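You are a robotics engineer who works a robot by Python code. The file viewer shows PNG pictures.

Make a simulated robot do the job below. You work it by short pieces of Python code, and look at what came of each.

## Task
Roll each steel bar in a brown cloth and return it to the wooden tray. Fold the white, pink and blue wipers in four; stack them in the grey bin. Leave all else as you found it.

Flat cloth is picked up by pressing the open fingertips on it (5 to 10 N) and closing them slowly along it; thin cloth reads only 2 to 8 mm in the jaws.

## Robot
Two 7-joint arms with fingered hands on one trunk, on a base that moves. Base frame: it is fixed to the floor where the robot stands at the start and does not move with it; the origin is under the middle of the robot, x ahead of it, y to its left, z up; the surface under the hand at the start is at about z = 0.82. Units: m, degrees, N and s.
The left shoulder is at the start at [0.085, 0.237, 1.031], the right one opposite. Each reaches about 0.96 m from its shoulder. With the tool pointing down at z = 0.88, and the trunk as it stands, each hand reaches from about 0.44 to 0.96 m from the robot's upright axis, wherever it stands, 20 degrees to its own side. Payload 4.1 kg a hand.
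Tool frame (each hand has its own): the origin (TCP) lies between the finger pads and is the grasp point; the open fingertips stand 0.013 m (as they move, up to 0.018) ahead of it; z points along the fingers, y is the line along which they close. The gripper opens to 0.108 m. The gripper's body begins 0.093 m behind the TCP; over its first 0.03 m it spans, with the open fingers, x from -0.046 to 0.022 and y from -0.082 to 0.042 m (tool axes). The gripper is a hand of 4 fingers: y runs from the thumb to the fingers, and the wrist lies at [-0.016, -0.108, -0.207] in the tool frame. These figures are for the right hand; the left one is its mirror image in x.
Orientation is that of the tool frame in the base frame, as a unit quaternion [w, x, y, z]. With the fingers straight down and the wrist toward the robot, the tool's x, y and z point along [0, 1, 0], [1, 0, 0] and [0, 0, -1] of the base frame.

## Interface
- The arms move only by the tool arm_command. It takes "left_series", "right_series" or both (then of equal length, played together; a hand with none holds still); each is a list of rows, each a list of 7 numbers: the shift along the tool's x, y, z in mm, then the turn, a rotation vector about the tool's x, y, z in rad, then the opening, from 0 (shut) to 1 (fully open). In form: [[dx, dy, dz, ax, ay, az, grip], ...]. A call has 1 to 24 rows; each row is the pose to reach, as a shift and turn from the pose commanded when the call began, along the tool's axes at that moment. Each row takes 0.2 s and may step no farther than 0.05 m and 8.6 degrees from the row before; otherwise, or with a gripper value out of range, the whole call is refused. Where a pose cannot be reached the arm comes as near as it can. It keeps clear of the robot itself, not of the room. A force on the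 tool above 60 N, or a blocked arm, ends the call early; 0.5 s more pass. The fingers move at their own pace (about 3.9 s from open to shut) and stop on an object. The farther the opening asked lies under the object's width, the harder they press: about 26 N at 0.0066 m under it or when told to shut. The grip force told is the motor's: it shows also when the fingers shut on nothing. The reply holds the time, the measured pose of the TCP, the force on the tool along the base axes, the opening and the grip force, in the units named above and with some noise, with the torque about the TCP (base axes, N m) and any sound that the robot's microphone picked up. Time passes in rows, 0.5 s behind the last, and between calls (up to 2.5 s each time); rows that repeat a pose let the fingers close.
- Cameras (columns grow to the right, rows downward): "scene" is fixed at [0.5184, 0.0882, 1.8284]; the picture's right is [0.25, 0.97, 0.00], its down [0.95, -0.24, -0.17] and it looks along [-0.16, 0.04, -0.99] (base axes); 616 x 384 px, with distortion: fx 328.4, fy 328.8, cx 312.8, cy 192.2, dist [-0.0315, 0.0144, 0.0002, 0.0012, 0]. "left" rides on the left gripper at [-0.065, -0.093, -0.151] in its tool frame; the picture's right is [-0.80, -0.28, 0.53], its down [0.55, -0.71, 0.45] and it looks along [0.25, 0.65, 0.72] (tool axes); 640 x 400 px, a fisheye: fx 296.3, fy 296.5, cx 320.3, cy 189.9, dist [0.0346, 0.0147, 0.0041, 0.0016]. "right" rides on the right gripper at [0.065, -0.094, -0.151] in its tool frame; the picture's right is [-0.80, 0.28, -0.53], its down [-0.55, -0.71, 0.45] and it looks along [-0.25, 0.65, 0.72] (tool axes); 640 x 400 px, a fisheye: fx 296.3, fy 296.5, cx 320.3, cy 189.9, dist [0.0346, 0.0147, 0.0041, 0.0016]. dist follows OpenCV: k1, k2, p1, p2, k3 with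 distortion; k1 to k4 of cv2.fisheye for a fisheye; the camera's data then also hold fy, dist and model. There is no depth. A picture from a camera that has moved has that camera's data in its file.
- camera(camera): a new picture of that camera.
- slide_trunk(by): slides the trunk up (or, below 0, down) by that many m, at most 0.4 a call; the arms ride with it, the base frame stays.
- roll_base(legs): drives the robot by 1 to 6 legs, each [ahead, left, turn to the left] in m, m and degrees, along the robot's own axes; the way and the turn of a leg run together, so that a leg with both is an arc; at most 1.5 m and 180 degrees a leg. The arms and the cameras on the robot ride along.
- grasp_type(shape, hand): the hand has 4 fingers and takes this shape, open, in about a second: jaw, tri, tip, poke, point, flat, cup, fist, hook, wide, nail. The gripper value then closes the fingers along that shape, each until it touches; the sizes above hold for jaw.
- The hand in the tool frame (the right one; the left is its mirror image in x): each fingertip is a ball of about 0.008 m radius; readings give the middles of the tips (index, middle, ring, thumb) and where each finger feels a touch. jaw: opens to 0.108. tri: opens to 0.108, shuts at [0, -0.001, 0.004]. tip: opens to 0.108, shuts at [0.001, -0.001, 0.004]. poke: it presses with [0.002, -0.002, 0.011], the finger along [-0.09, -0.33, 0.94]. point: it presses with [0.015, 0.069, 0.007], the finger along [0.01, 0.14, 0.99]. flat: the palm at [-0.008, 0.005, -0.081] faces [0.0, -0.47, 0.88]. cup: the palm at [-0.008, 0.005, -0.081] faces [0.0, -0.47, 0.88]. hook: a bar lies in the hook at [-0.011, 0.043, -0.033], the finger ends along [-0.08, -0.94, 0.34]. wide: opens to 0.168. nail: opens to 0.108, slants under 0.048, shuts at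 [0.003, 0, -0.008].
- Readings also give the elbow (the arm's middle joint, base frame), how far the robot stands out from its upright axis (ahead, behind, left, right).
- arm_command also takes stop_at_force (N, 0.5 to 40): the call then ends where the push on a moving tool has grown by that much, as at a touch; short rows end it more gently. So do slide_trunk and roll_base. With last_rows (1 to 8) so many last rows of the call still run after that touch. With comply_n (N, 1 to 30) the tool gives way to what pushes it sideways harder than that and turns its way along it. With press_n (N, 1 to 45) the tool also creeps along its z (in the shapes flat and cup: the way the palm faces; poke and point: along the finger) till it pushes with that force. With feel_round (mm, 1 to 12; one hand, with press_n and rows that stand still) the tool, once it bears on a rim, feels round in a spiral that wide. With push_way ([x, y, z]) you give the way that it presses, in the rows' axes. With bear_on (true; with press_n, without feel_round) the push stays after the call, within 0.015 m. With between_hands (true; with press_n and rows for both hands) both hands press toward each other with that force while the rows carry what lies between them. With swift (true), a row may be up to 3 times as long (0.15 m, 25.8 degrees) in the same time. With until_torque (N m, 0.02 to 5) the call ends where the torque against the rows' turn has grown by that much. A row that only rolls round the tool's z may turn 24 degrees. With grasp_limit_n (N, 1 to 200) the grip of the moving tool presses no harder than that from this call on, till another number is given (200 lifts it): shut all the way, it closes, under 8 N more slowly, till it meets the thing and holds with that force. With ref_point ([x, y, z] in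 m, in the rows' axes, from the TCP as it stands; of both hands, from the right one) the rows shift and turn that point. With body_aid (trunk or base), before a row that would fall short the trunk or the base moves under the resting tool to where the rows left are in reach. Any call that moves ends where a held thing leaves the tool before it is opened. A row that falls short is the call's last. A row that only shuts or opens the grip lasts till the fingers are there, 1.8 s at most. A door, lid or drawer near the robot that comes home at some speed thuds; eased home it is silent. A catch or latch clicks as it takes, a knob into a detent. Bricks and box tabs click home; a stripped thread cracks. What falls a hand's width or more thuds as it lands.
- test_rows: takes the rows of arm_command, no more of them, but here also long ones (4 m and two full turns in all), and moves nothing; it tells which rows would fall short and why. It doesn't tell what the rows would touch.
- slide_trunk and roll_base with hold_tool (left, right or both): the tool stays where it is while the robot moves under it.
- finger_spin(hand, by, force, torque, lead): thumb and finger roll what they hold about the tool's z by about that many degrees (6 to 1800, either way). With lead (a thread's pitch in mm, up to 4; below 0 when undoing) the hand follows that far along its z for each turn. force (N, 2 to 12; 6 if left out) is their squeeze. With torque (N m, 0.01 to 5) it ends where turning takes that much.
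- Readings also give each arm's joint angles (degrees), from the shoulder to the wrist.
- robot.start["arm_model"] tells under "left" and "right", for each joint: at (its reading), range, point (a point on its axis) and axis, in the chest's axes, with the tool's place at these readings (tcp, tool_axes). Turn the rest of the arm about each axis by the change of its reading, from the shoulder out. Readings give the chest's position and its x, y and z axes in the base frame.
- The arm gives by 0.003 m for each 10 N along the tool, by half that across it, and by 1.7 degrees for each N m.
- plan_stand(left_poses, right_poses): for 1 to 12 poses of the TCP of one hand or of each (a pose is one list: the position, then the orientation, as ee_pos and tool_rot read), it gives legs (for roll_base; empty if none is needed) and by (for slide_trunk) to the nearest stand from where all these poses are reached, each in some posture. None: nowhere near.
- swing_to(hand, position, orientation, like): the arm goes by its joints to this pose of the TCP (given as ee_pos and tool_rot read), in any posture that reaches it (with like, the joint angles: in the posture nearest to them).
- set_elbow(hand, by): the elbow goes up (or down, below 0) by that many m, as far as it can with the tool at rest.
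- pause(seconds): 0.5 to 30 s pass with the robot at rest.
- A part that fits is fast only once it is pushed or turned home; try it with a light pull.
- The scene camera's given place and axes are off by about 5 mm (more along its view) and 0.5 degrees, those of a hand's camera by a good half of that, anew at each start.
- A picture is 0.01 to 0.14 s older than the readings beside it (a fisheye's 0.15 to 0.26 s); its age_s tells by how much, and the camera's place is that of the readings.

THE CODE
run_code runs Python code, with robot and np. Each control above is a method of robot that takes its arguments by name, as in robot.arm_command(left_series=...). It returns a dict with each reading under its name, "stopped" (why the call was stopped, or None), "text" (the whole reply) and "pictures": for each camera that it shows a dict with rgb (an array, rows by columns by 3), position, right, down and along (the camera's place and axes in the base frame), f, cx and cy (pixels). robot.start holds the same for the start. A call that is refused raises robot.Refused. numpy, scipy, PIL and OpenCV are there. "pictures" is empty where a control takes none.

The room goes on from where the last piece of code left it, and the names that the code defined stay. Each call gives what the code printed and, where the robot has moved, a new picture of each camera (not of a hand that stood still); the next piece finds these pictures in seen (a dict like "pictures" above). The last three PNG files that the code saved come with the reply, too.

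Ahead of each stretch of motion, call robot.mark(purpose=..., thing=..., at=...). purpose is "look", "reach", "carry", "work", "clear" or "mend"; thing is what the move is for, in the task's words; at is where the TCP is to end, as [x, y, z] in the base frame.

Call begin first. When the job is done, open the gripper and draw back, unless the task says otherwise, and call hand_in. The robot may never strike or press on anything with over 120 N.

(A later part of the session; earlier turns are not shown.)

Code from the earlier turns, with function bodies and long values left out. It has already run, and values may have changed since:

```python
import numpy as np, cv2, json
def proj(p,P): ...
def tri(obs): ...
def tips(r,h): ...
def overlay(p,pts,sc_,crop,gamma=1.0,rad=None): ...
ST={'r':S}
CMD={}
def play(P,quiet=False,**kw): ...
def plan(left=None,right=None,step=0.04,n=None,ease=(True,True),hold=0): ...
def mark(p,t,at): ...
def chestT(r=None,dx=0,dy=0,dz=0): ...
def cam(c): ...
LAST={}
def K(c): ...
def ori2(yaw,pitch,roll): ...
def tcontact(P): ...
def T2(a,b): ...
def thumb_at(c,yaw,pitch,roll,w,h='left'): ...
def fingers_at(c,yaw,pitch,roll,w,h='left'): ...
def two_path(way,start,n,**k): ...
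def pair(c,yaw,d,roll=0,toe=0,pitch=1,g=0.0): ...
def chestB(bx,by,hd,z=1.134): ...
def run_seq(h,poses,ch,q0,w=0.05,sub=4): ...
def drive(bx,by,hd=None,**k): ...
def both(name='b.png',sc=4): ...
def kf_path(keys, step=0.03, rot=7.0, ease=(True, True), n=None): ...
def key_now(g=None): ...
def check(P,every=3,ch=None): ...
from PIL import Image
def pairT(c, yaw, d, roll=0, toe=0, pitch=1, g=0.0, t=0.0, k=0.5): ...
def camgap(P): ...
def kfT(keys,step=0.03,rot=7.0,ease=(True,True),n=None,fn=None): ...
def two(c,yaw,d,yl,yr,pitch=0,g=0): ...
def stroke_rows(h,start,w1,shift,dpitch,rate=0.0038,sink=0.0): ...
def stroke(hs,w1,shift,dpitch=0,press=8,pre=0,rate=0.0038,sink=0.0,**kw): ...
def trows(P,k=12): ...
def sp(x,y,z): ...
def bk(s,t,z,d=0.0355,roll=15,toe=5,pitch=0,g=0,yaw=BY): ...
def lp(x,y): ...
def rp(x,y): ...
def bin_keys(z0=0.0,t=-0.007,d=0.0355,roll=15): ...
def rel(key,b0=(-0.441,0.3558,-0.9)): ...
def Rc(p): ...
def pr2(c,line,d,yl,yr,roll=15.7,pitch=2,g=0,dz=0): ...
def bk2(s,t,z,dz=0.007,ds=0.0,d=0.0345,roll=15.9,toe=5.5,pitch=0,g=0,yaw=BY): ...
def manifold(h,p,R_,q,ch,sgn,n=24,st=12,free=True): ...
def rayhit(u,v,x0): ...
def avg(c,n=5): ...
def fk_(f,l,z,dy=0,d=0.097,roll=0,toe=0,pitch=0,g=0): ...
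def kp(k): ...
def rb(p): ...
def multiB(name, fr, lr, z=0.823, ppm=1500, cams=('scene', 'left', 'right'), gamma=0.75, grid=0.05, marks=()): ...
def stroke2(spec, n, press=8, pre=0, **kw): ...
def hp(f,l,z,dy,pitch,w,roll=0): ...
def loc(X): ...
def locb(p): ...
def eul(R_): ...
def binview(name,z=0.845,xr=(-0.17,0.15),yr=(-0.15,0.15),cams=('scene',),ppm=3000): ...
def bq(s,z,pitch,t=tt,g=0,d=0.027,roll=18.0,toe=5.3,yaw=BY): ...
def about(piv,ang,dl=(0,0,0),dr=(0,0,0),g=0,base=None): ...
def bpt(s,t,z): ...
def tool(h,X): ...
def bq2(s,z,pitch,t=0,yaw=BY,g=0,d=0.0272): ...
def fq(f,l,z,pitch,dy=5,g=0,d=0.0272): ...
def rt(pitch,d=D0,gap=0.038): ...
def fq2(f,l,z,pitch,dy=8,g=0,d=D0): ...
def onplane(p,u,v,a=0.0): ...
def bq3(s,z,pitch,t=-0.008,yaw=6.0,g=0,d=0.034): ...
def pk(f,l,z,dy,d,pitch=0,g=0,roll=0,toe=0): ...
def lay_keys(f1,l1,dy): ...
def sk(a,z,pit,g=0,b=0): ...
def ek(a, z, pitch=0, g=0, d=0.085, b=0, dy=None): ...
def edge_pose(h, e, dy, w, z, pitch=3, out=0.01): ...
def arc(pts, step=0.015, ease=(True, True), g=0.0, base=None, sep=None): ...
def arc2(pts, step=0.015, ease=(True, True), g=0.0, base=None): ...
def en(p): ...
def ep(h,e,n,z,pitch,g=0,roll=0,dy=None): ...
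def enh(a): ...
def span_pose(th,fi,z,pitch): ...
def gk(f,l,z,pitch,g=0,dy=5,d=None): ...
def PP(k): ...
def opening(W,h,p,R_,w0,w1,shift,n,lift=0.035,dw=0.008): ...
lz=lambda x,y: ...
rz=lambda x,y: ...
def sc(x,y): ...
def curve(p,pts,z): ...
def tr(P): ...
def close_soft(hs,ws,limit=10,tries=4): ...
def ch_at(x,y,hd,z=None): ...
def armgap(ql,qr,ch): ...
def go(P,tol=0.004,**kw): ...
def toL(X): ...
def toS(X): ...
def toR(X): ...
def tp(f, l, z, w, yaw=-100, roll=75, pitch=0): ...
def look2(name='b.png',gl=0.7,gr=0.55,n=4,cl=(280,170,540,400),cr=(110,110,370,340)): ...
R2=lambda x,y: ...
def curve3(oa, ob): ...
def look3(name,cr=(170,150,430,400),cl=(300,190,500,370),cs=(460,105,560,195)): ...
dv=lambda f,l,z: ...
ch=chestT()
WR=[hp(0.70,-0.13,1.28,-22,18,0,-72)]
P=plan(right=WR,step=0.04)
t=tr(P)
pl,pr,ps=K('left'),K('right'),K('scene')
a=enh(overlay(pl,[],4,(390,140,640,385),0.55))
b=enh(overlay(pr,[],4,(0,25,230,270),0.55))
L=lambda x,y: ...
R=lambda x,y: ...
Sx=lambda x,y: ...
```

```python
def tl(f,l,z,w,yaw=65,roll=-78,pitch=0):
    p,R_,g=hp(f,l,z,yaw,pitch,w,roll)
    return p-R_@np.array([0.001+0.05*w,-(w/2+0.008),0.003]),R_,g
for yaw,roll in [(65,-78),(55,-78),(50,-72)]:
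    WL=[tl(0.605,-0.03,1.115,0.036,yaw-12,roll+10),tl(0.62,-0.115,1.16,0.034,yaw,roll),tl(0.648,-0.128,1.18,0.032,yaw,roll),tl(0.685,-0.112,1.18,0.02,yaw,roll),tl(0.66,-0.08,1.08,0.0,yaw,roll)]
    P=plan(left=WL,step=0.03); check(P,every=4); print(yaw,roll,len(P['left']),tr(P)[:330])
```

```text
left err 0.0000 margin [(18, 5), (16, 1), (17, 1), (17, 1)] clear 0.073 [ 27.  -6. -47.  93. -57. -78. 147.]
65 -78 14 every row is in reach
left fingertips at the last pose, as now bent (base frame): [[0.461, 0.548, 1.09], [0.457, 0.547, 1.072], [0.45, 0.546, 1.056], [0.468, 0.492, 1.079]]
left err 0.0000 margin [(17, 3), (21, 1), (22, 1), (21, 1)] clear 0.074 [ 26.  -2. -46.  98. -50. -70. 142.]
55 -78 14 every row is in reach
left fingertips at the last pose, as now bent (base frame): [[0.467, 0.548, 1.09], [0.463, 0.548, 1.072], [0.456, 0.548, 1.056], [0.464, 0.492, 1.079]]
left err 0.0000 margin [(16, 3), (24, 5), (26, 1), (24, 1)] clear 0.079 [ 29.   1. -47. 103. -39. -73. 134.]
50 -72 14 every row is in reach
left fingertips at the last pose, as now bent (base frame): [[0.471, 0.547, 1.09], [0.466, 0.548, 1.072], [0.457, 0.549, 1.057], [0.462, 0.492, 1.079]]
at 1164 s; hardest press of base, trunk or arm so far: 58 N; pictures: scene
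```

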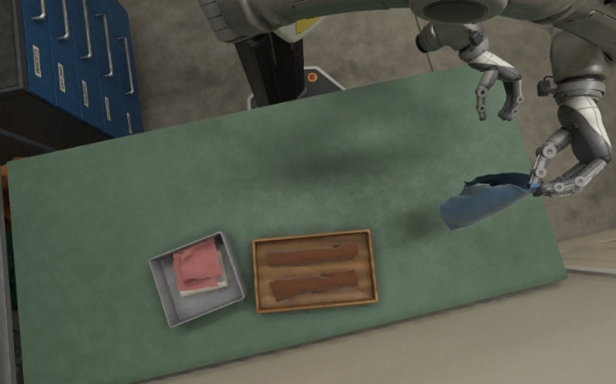

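```python
WL=[tl(0.595,-0.03,1.115,0.036,48,-68),tl(0.605,-0.11,1.155,0.034,58,-76),tl(0.630,-0.125,1.178,0.034,58,-78)]
P=plan(left=WL,step=0.025)
mark('mend','blue wiper',WL[-1][0])
ok=go(P)
def lookL(name,cl=(300,130,620,400),cr=(0,60,340,330),cs=(430,130,560,245)):
    for c in ['left','right','scene']: LAST[c]=cam(c)
    T=tips(ST['r'],'left'); print([rb(t).tolist() for t in T])
    a=enh(overlay(K('left'),[],3,cl,0.55)); b=enh(overlay(K('right'),T,3,cr,0.55,rad=0.008))
    Image.fromarray(np.hstack([a,b])).save(name+'1.png')
    Image.fromarray(enh(overlay(K('scene'),T,8,cs,0.55,rad=0.008))).save(name+'2.png')
lookL('y')
```

```text
t 1167.0 stopped: None | base [-0.1195, 0.1961, 35.3] chest z 1.2829
  left [0.4623, 0.4816, 1.1814] yaw/pitch/roll [ 91.7   1.7 -78. ] F [-4.4, 1.3, 2.6] T [-0.23, 0.21, -0.7] w 0.035 gf 0.0 elb [0.07, 0.571, 1.035] q [48.2, 4.2, -59.1, 104.8, -35.2, -98.7, 149.2]
  * left joints allow a turn about the tool's z of [180.0, -40.0]
  * hardest press of base, trunk or arm so far 58 N
  * stops so far 1
[[0.657, -0.086, 1.189], [0.654, -0.083, 1.171], [0.649, -0.078, 1.155], [0.629, -0.125, 1.179]]
at 1169 s; hardest press of base, trunk or arm so far: 58 N; pictures: scene, left, y1.png, y2.png
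```

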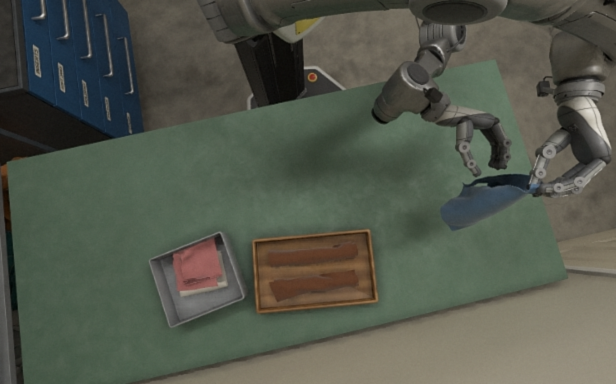

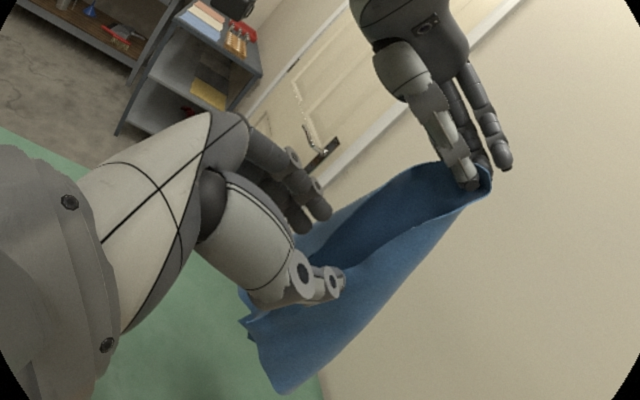

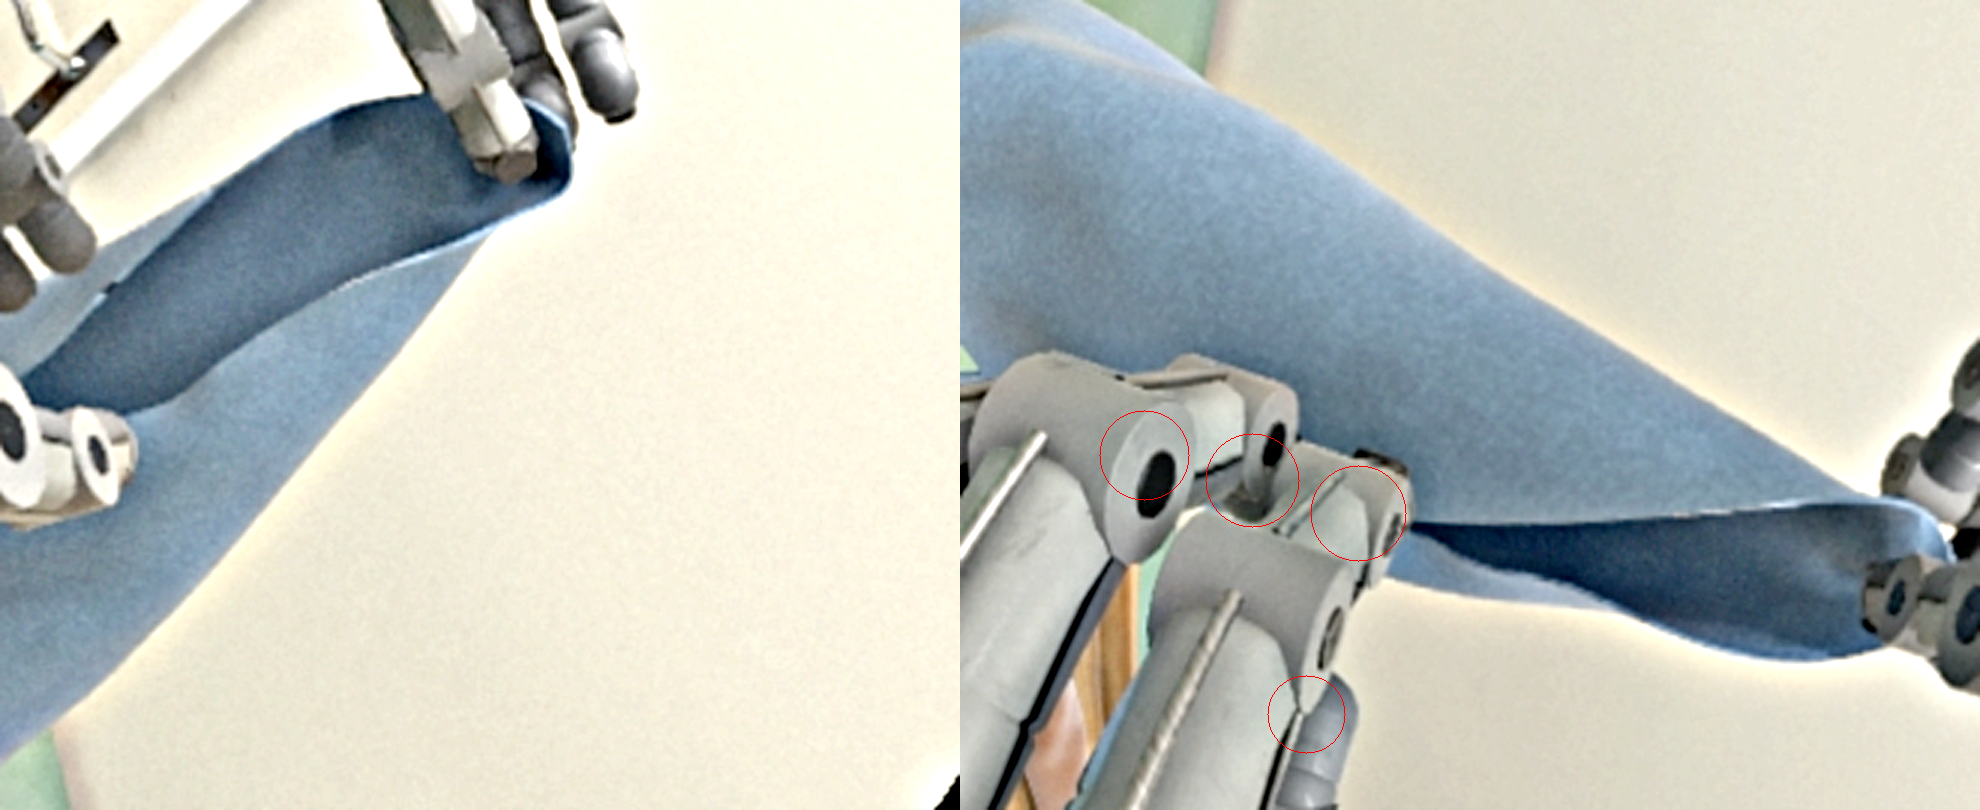

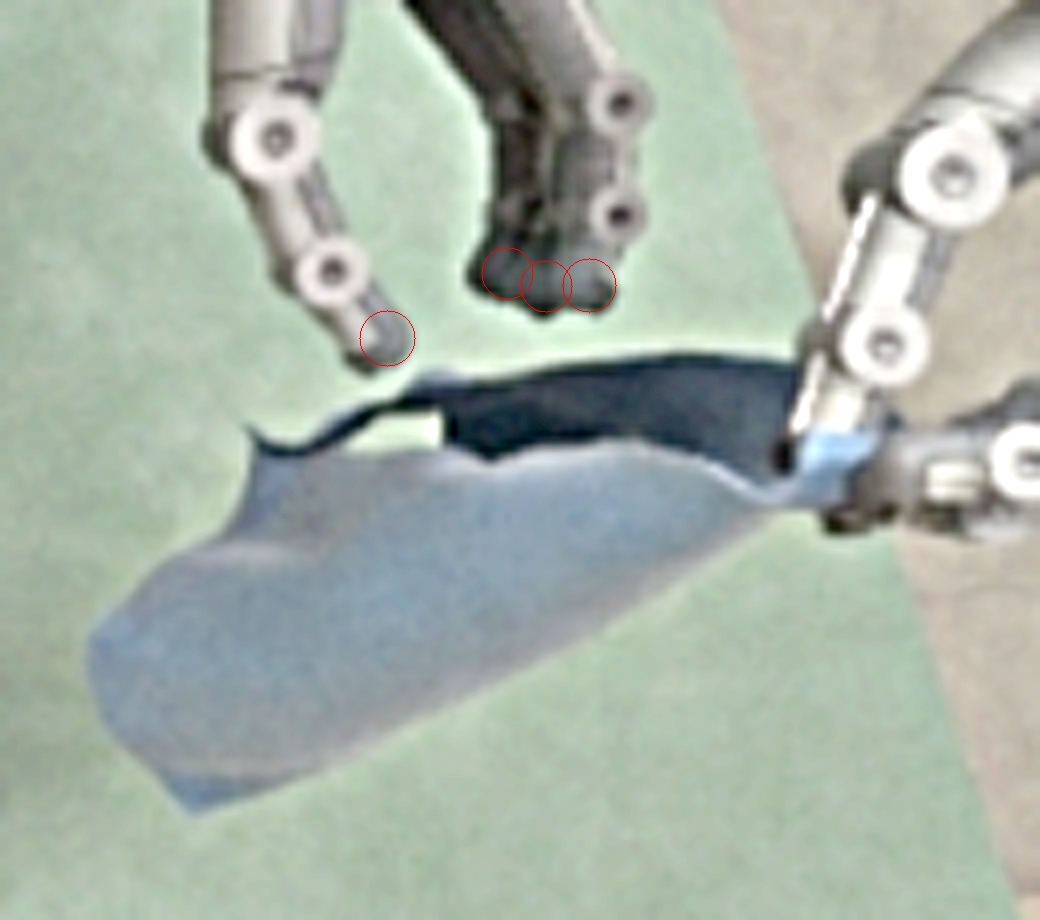

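```python
pl,pr,ps=K('left'),K('right'),K('scene')
L=lambda x,y:(pl,300+x/3-.5,130+y/3-.5); R=lambda x,y:(pr,(x-960)/3-.5,60+y/3-.5); Sx=lambda x,y:(ps,430+x/8-.5,130+y/8-.5)
AE=[L(*q) for q in [(25,375),(105,293),(215,190),(300,128)]]
print('A edge/right',curve3(AE,[R(*q) for q in [(1200,520),(1410,521),(1550,524),(1700,515),(1800,502),(1860,500)]]))
print('A edge/scene',curve3(AE,[Sx(*q) for q in [(300,445),(380,402),(470,383),(580,363),(680,353),(800,360)]]))
CE=[L(*q) for q in [(125,415),(185,385),(250,338),(330,292),(420,256)]]
print('C edge/right',curve3(CE,[R(*q) for q in [(1380,515),(1410,528),(1480,562),(1560,580),(1620,607),(1700,640),(1790,658),(1870,652)]]))
print('C edge/scene',curve3(CE,[Sx(*q) for q in [(300,455),(440,448),(490,463),(560,445),(630,440),(700,460),(760,495)]]))
print(rb(pl['position']))
```

```text
A edge/right [([0.652, -0.101, 1.162], np.float64(0.1)), ([0.661, -0.098, 1.187], np.float64(0.2)), ([0.673, -0.095, 1.22], np.float64(0.3)), ([0.685, -0.096, 1.243], np.float64(0.2))]
A edge/scene [([0.665, -0.101, 1.153], np.float64(0.1)), ([0.672, -0.097, 1.182], np.float64(0.1)), ([0.684, -0.094, 1.217], np.float64(0.1)), ([0.689, -0.096, 1.242], np.float64(1.5))]
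C edge/right [([0.667, -0.124, 1.168], np.float64(10.2)), ([0.67, -0.127, 1.184], np.float64(0.3)), ([0.671, -0.127, 1.205], np.float64(0.3)), ([0.672, -0.13, 1.226], np.float64(0.4)), ([0.674, -0.136, 1.247], np.float64(0.2))]
C edge/scene [([0.674, -0.124, 1.164], np.float64(0.0)), ([0.673, -0.127, 1.183], np.float64(0.0)), ([0.675, -0.127, 1.203], np.float64(0.1)), ([0.677, -0.131, 1.225], np.float64(0.1)), ([0.68, -0.137, 1.246], np.float64(0.1))]
[ 0.473 -0.114  1.277]
at 1169 s; hardest press of base, trunk or arm so far: 58 N; pictures: none, as the robot has not moved
```

```python
WL=[tl(0.652,-0.117,1.178,0.042,68,-78),tl(0.670,-0.111,1.178,0.044,76,-78),tl(0.681,-0.104,1.178,0.040,80,-78)]
P=plan(left=WL,step=0.018)
t=tr(P); check(P); print(len(P['left']),t[:300])
if t.startswith('every'):
    mark('mend','blue wiper',WL[-1][0])
    ok=go(P)
    lookL('y',cl=(240,100,560,370))
```

```text
left err 0.0000 margin [(18, 1), (12, 1), (8, 1), (7, 1)] clear 0.122 [ 42. -16. -39.  83. -61. -95. 144.]
9 every row is in reach
left fingertips at the last pose, as now bent (base frame): [[0.476, 0.553, 1.189], [0.472, 0.552, 1.172], [0.465, 0.549, 1.156], [0.494, 0.507, 1.179]]
t 1171.3 stopped: None | base [-0.1195, 0.1961, 35.3] chest z 1.2824
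  left [0.4818, 0.5277, 1.1825] yaw/pitch/roll [112.7   2.4 -78. ] F [-2.7, -1.6, 2.7] T [-0.37, 0.12, -0.22] w 0.0403 gf 0.1 elb [0.113, 0.544, 1.071] q [55.7, -1.3, -57.8, 86.9, -37.6, -112.0, 157.5]
  * left joints allow a turn about the tool's z of [200.0, -30.0]
  * hardest press of base, trunk or arm so far 58 N
  * stops so far 1
[[0.692, -0.051, 1.19], [0.688, -0.051, 1.173], [0.682, -0.048, 1.156], [0.68, -0.105, 1.18]]
at 1172 s; hardest press of base, trunk or arm so far: 58 N; pictures: scene, left, y1.png, y2.png
```

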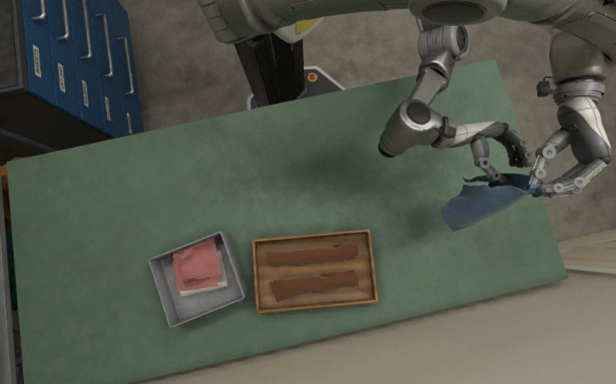

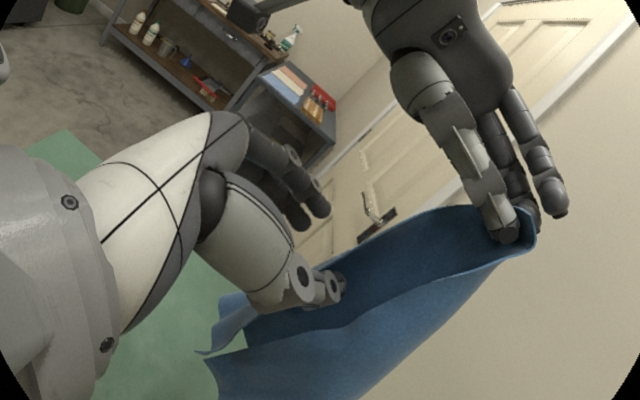

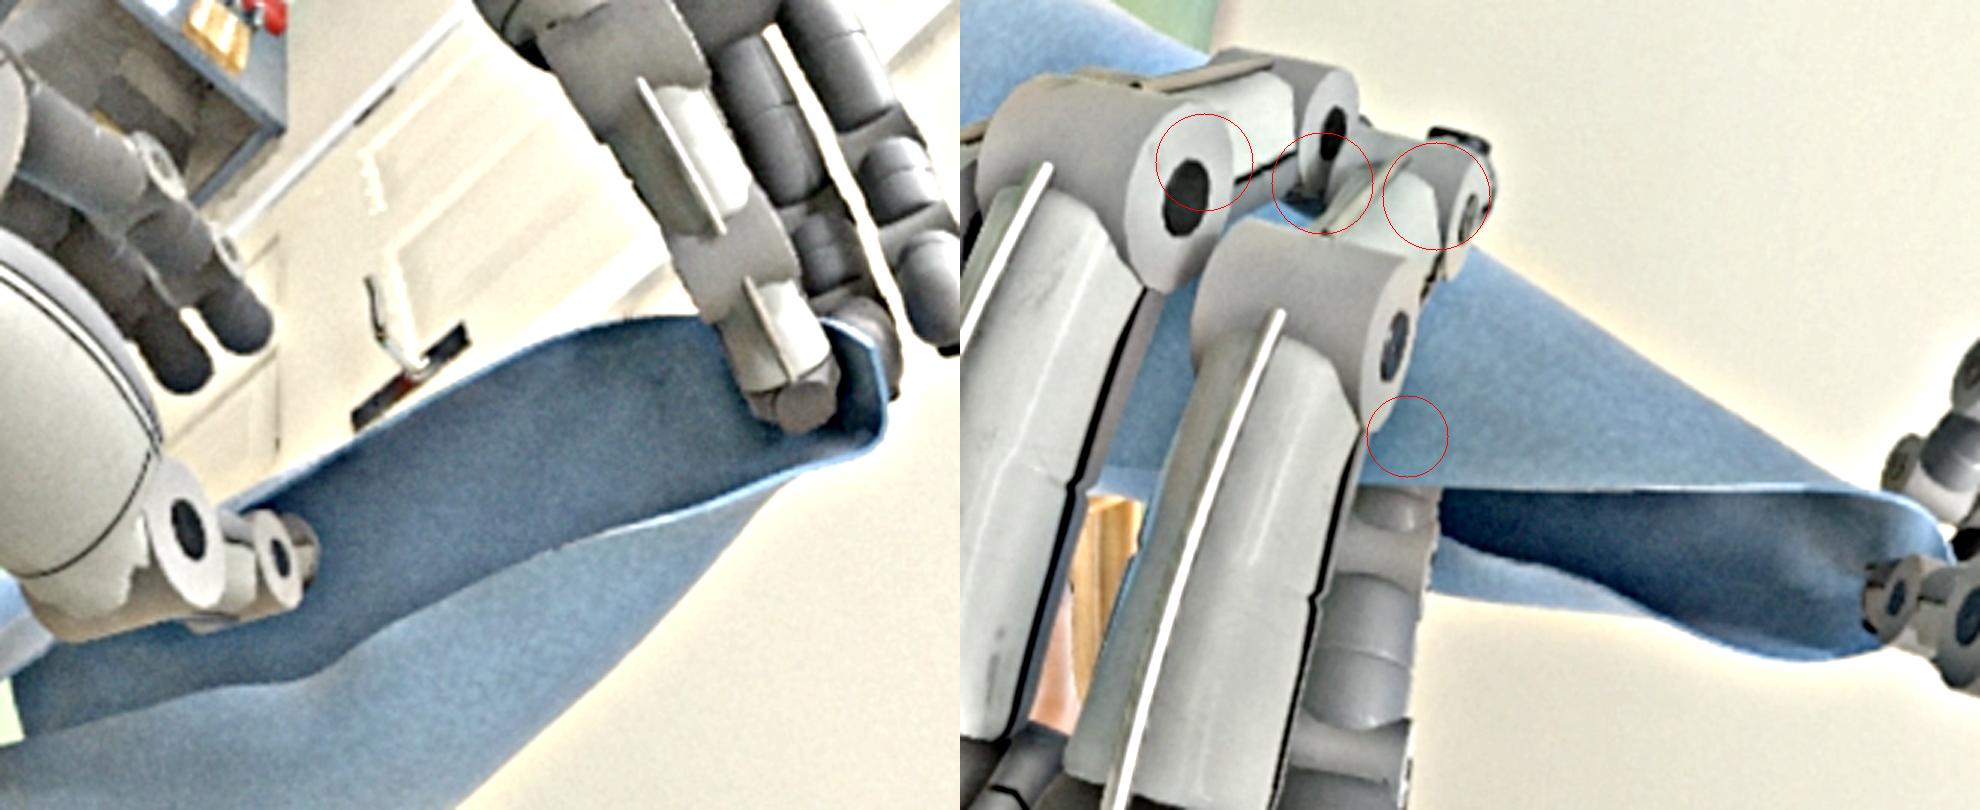

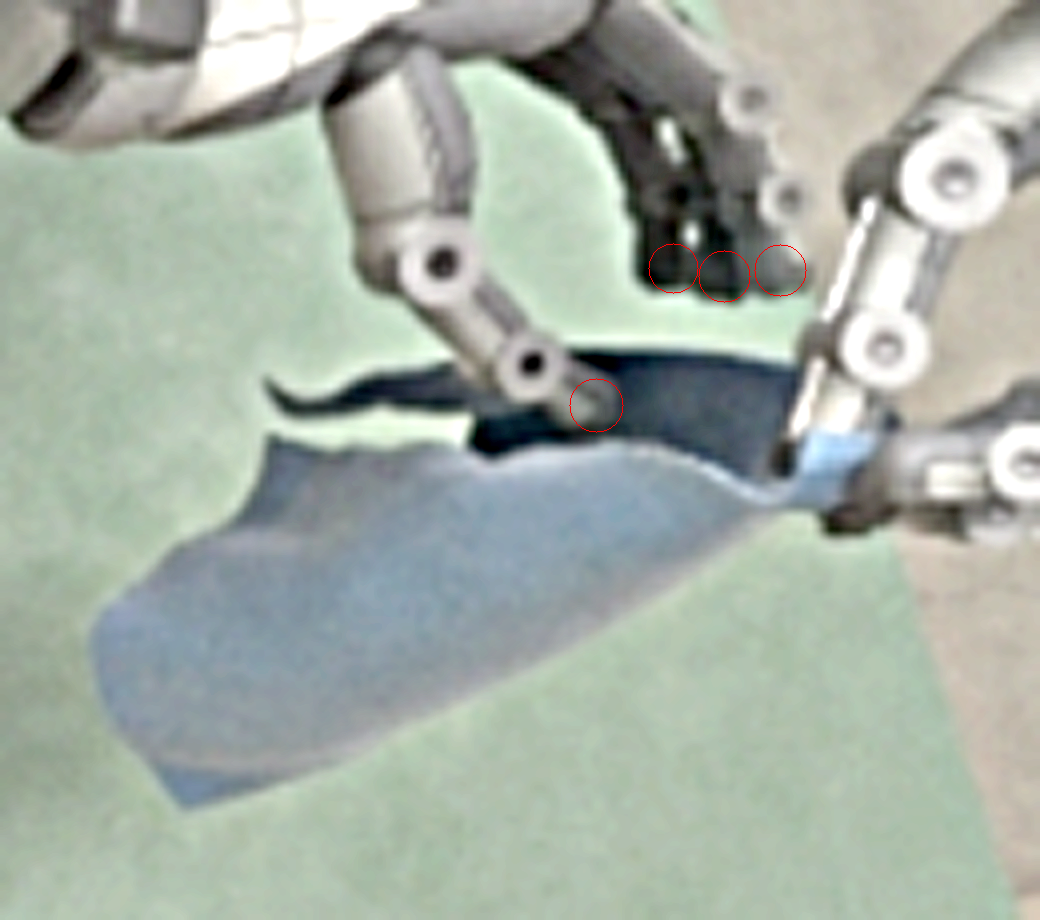

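```python
WL=[tl(0.688,-0.104,1.178,0.032,78,-78),tl(0.690,-0.103,1.178,0.022,77,-78),tl(0.690,-0.102,1.178,0.013,76,-78)]
P=plan(left=WL,n=7)
P['left']+=[tl(0.689,-0.099,1.178,0.003,76,-78)]*4
mark('mend','blue wiper',P['left'][-1][0])
ok=go(P,grasp_limit_n=2.5)
lookL('y',cl=(240,100,560,370))
```

```text
t 1175.8 stopped: None | base [-0.1195, 0.1961, 35.3] chest z 1.2822
  left [0.4926, 0.52, 1.1803] yaw/pitch/roll [109.9   1.2 -78. ] F [-3.1, -0.8, 2.3] T [-0.24, 0.15, -0.22] w 0.0028 gf 0.7 elb [0.11, 0.541, 1.065] q [54.6, -1.6, -56.9, 87.3, -37.8, -107.6, 156.4]
  * left_mean force [-2.88, -0.33, 1.79]
  * right_mean force [-1.83, -1.42, -2.68]
  * left joints allow a turn about the tool's z of [190.0, -30.0]
  * hardest press of base, trunk or arm so far 58 N
  * stops so far 1
[[0.693, -0.085, 1.189], [0.69, -0.083, 1.171], [0.681, -0.086, 1.153], [0.687, -0.101, 1.18]]
at 1178 s; hardest press of base, trunk or arm so far: 58 N; pictures: scene, left, y1.png, y2.png
```

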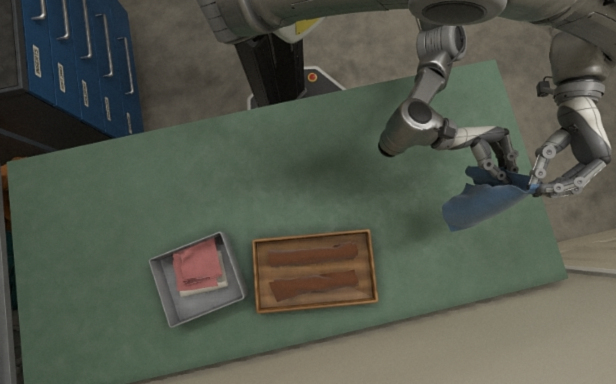

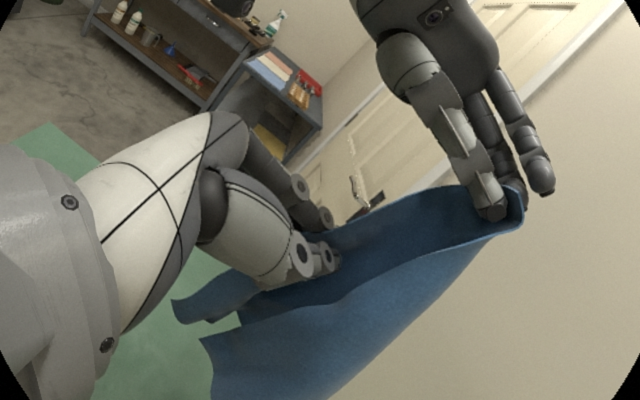

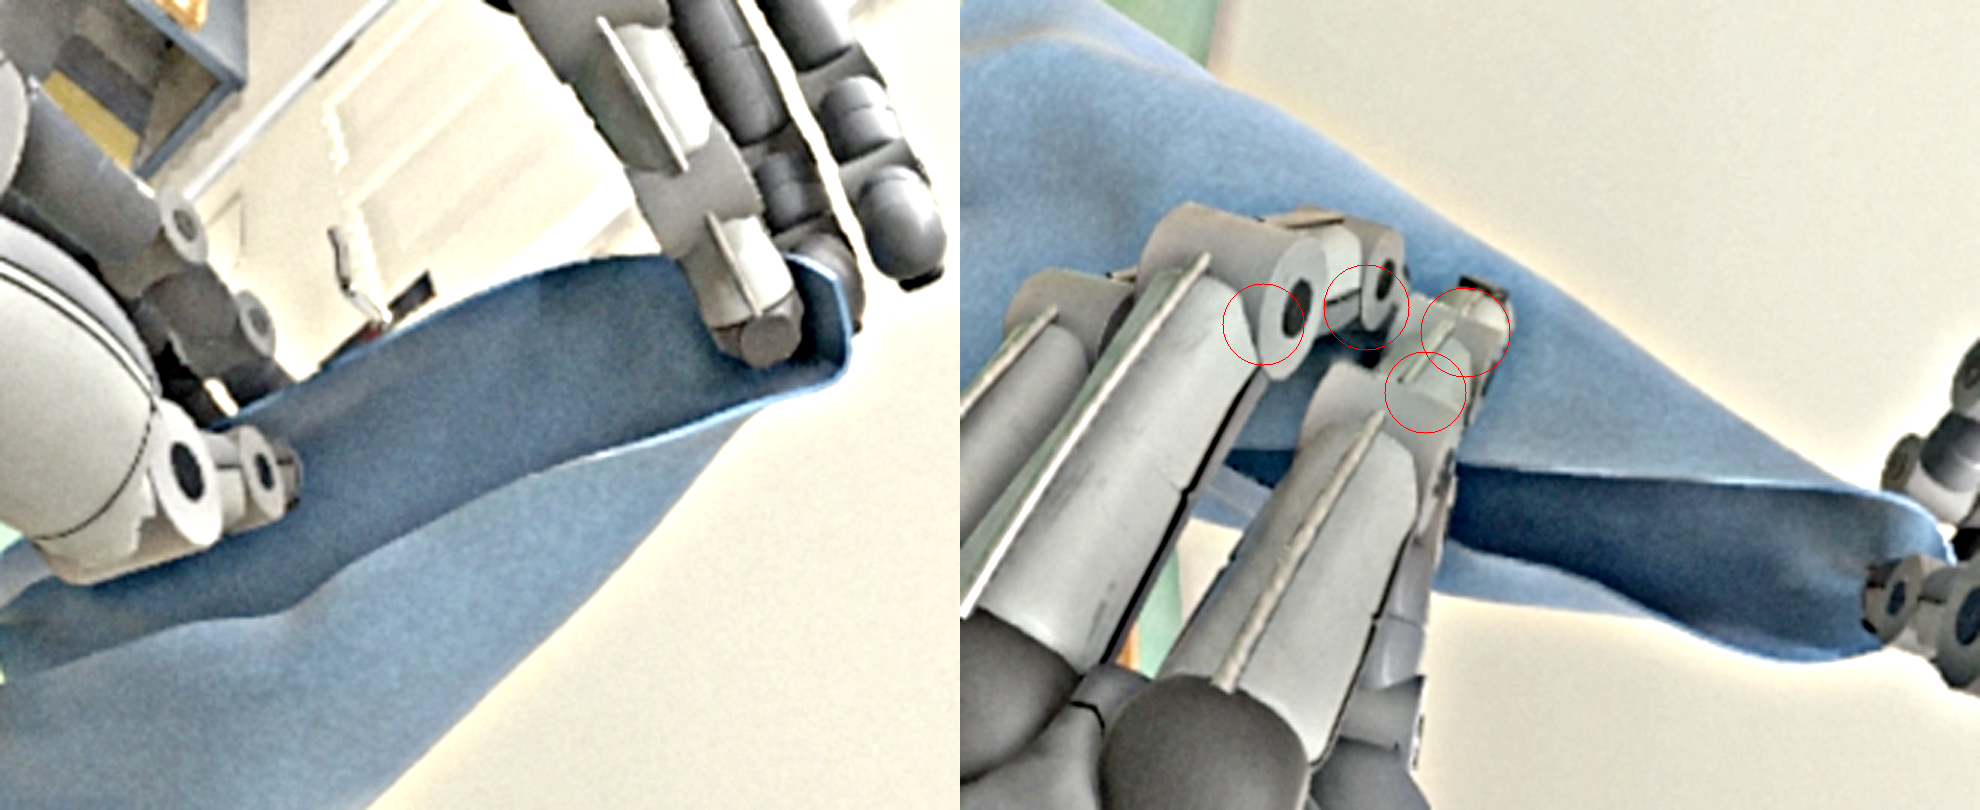

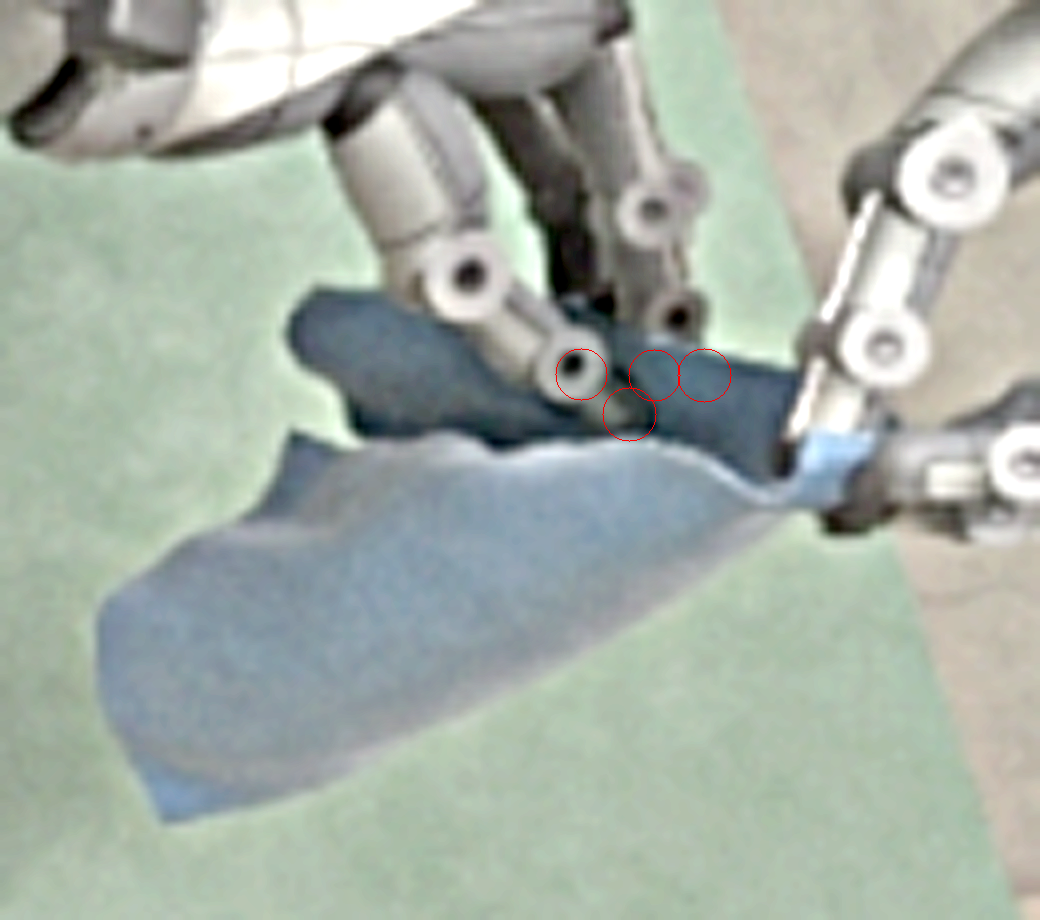

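```python
WL=[tl(0.686,-0.098,1.15,0.003,74,-78),tl(0.680,-0.097,1.116,0.003,70,-78)]
P=plan(left=WL,step=0.009)
mark('mend','blue wiper',P['left'][-1][0])
ok=go(P)
print(np.linalg.norm(CMD['left'][0]-CMD['right'][0]),ST['r']['right_gripper_width'])
lookL('y',cl=(240,100,560,370))
```

```text
t 1180.7 stopped: None | base [-0.1195, 0.1961, 35.3] chest z 1.2829
  left [0.4854, 0.5171, 1.1193] yaw/pitch/roll [104.5   0.4 -78.1] F [-2.9, -0.5, 5.7] T [-0.24, 0.09, -0.14] w 0.0 gf 0.9 elb [0.066, 0.546, 1.02] q [45.5, 0.7, -58.7, 89.5, -41.8, -97.8, 158.3]
  * left joints allow a turn about the tool's z of [210.0, -40.0]
  * hardest press of base, trunk or arm so far 58 N
  * stops so far 1
0.16891833661370415 0.0
[[0.687, -0.087, 1.127], [0.682, -0.086, 1.109], [0.675, -0.085, 1.093], [0.678, -0.099, 1.12]]
at 1183 s; hardest press of base, trunk or arm so far: 58 N; pictures: scene, left, y1.png, y2.png
```

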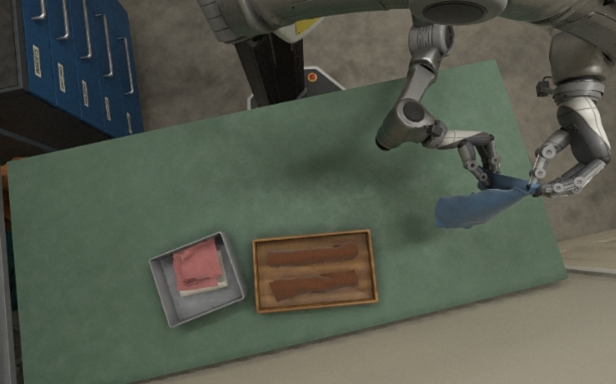

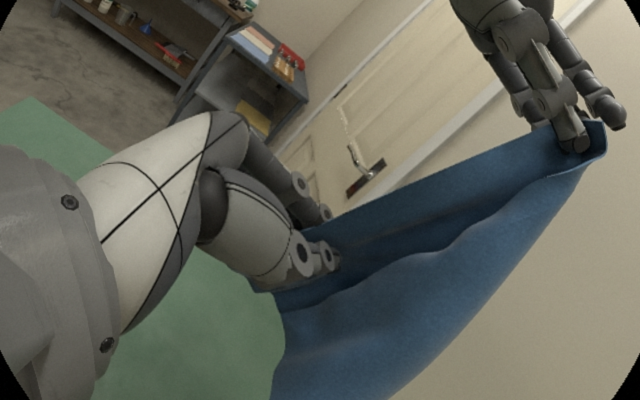

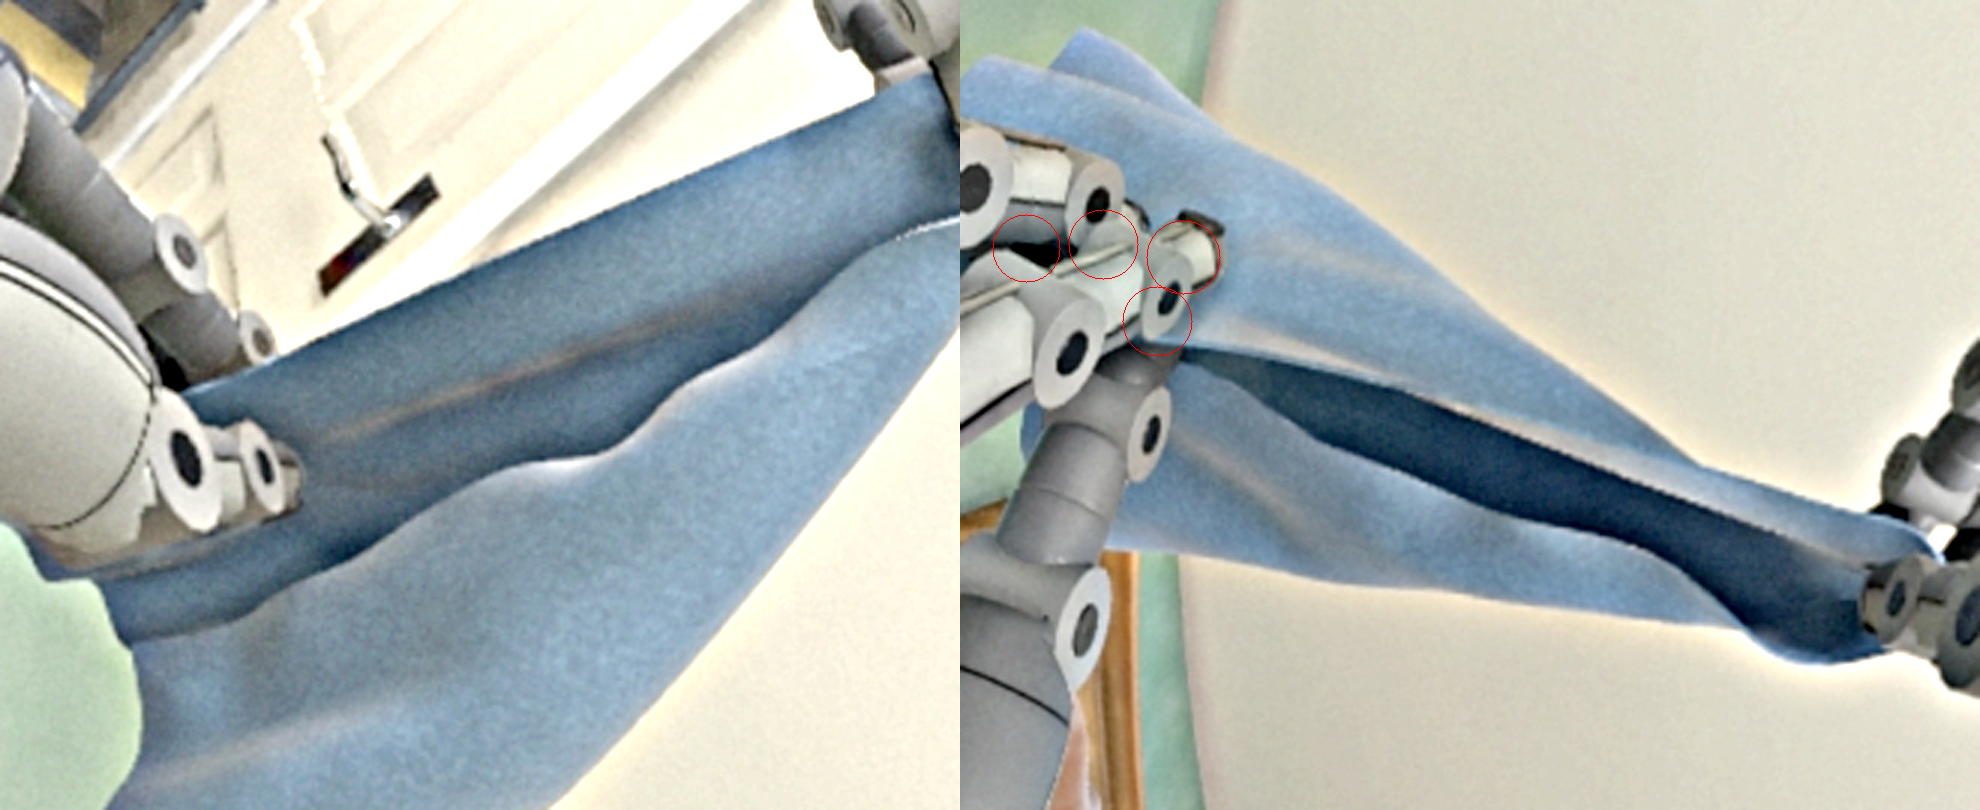

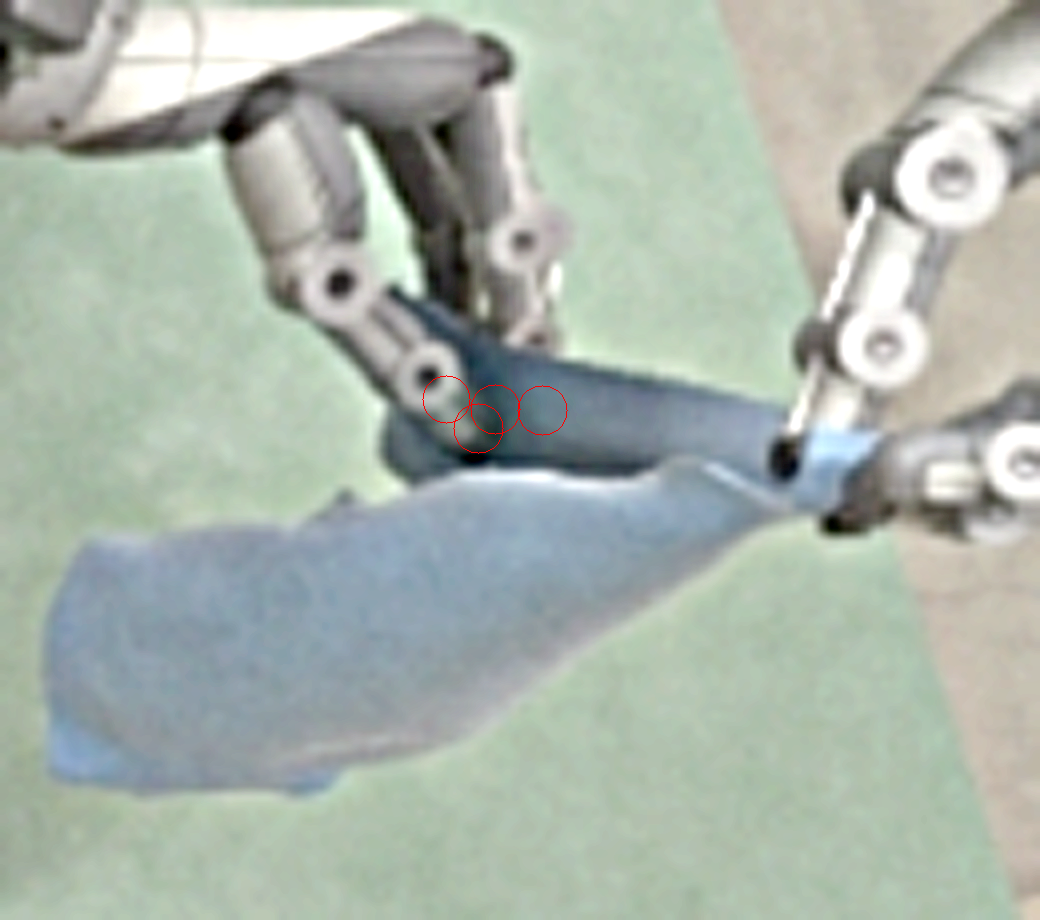

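```python
WL=[tl(0.677,-0.097,1.089,0.003,68,-78)]
P=plan(left=WL,step=0.008)
mark('mend','blue wiper',P['left'][-1][0])
ok=go(P)
print(np.linalg.norm(CMD['left'][0]-CMD['right'][0]),ST['r']['right_gripper_width'])
if ok:
    p,R_=CMD['left']; r=play({'left':[(p,R_,0)]*2},grasp_limit_n=14)
lookL('y',cl=(240,100,560,370),cr=(0,20,340,290))
```

```text
t 1185.1 stopped: None | base [-0.1195, 0.1961, 35.3] chest z 1.2833
  left [0.4829, 0.5163, 1.0918] yaw/pitch/roll [102.    1.  -78.2] F [-2.4, 0.0, 5.4] T [-0.29, 0.3, -0.11] w 0.0 gf 0.2 elb [0.051, 0.552, 1.01] q [43.2, 2.3, -60.9, 89.2, -42.2, -94.9, 160.9]
  * left joints allow a turn about the tool's z of [210.0, -40.0]
  * hardest press of base, trunk or arm so far 58 N
  * stops so far 1
0.19527120656912544 0.0
t 1186.5 stopped: None | base [-0.1195, 0.1961, 35.3] chest z 1.2833
  left [0.4829, 0.5165, 1.0919] yaw/pitch/roll [101.6   1.4 -78.2] F [-2.3, 0.0, 5.5] T [-0.28, 0.29, -0.11] w 0.0 gf 14.3 elb [0.051, 0.552, 1.01] q [43.2, 2.3, -60.8, 89.2, -42.2, -94.9, 160.9]
  * left_mean force [-2.37, -0.03, 5.46]
  * right_mean force [-2.94, -2.07, -4.37]
  * left joints allow a turn about the tool's z of [210.0, -40.0]
  * hardest press of base, trunk or arm so far 58 N
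  * stops so far 1
[[0.683, -0.086, 1.101], [0.68, -0.085, 1.08], [0.672, -0.084, 1.066], [0.678, -0.095, 1.092]]
at 1189 s; hardest press of base, trunk or arm so far: 58 N; pictures: scene, left, y1.png, y2.png
```

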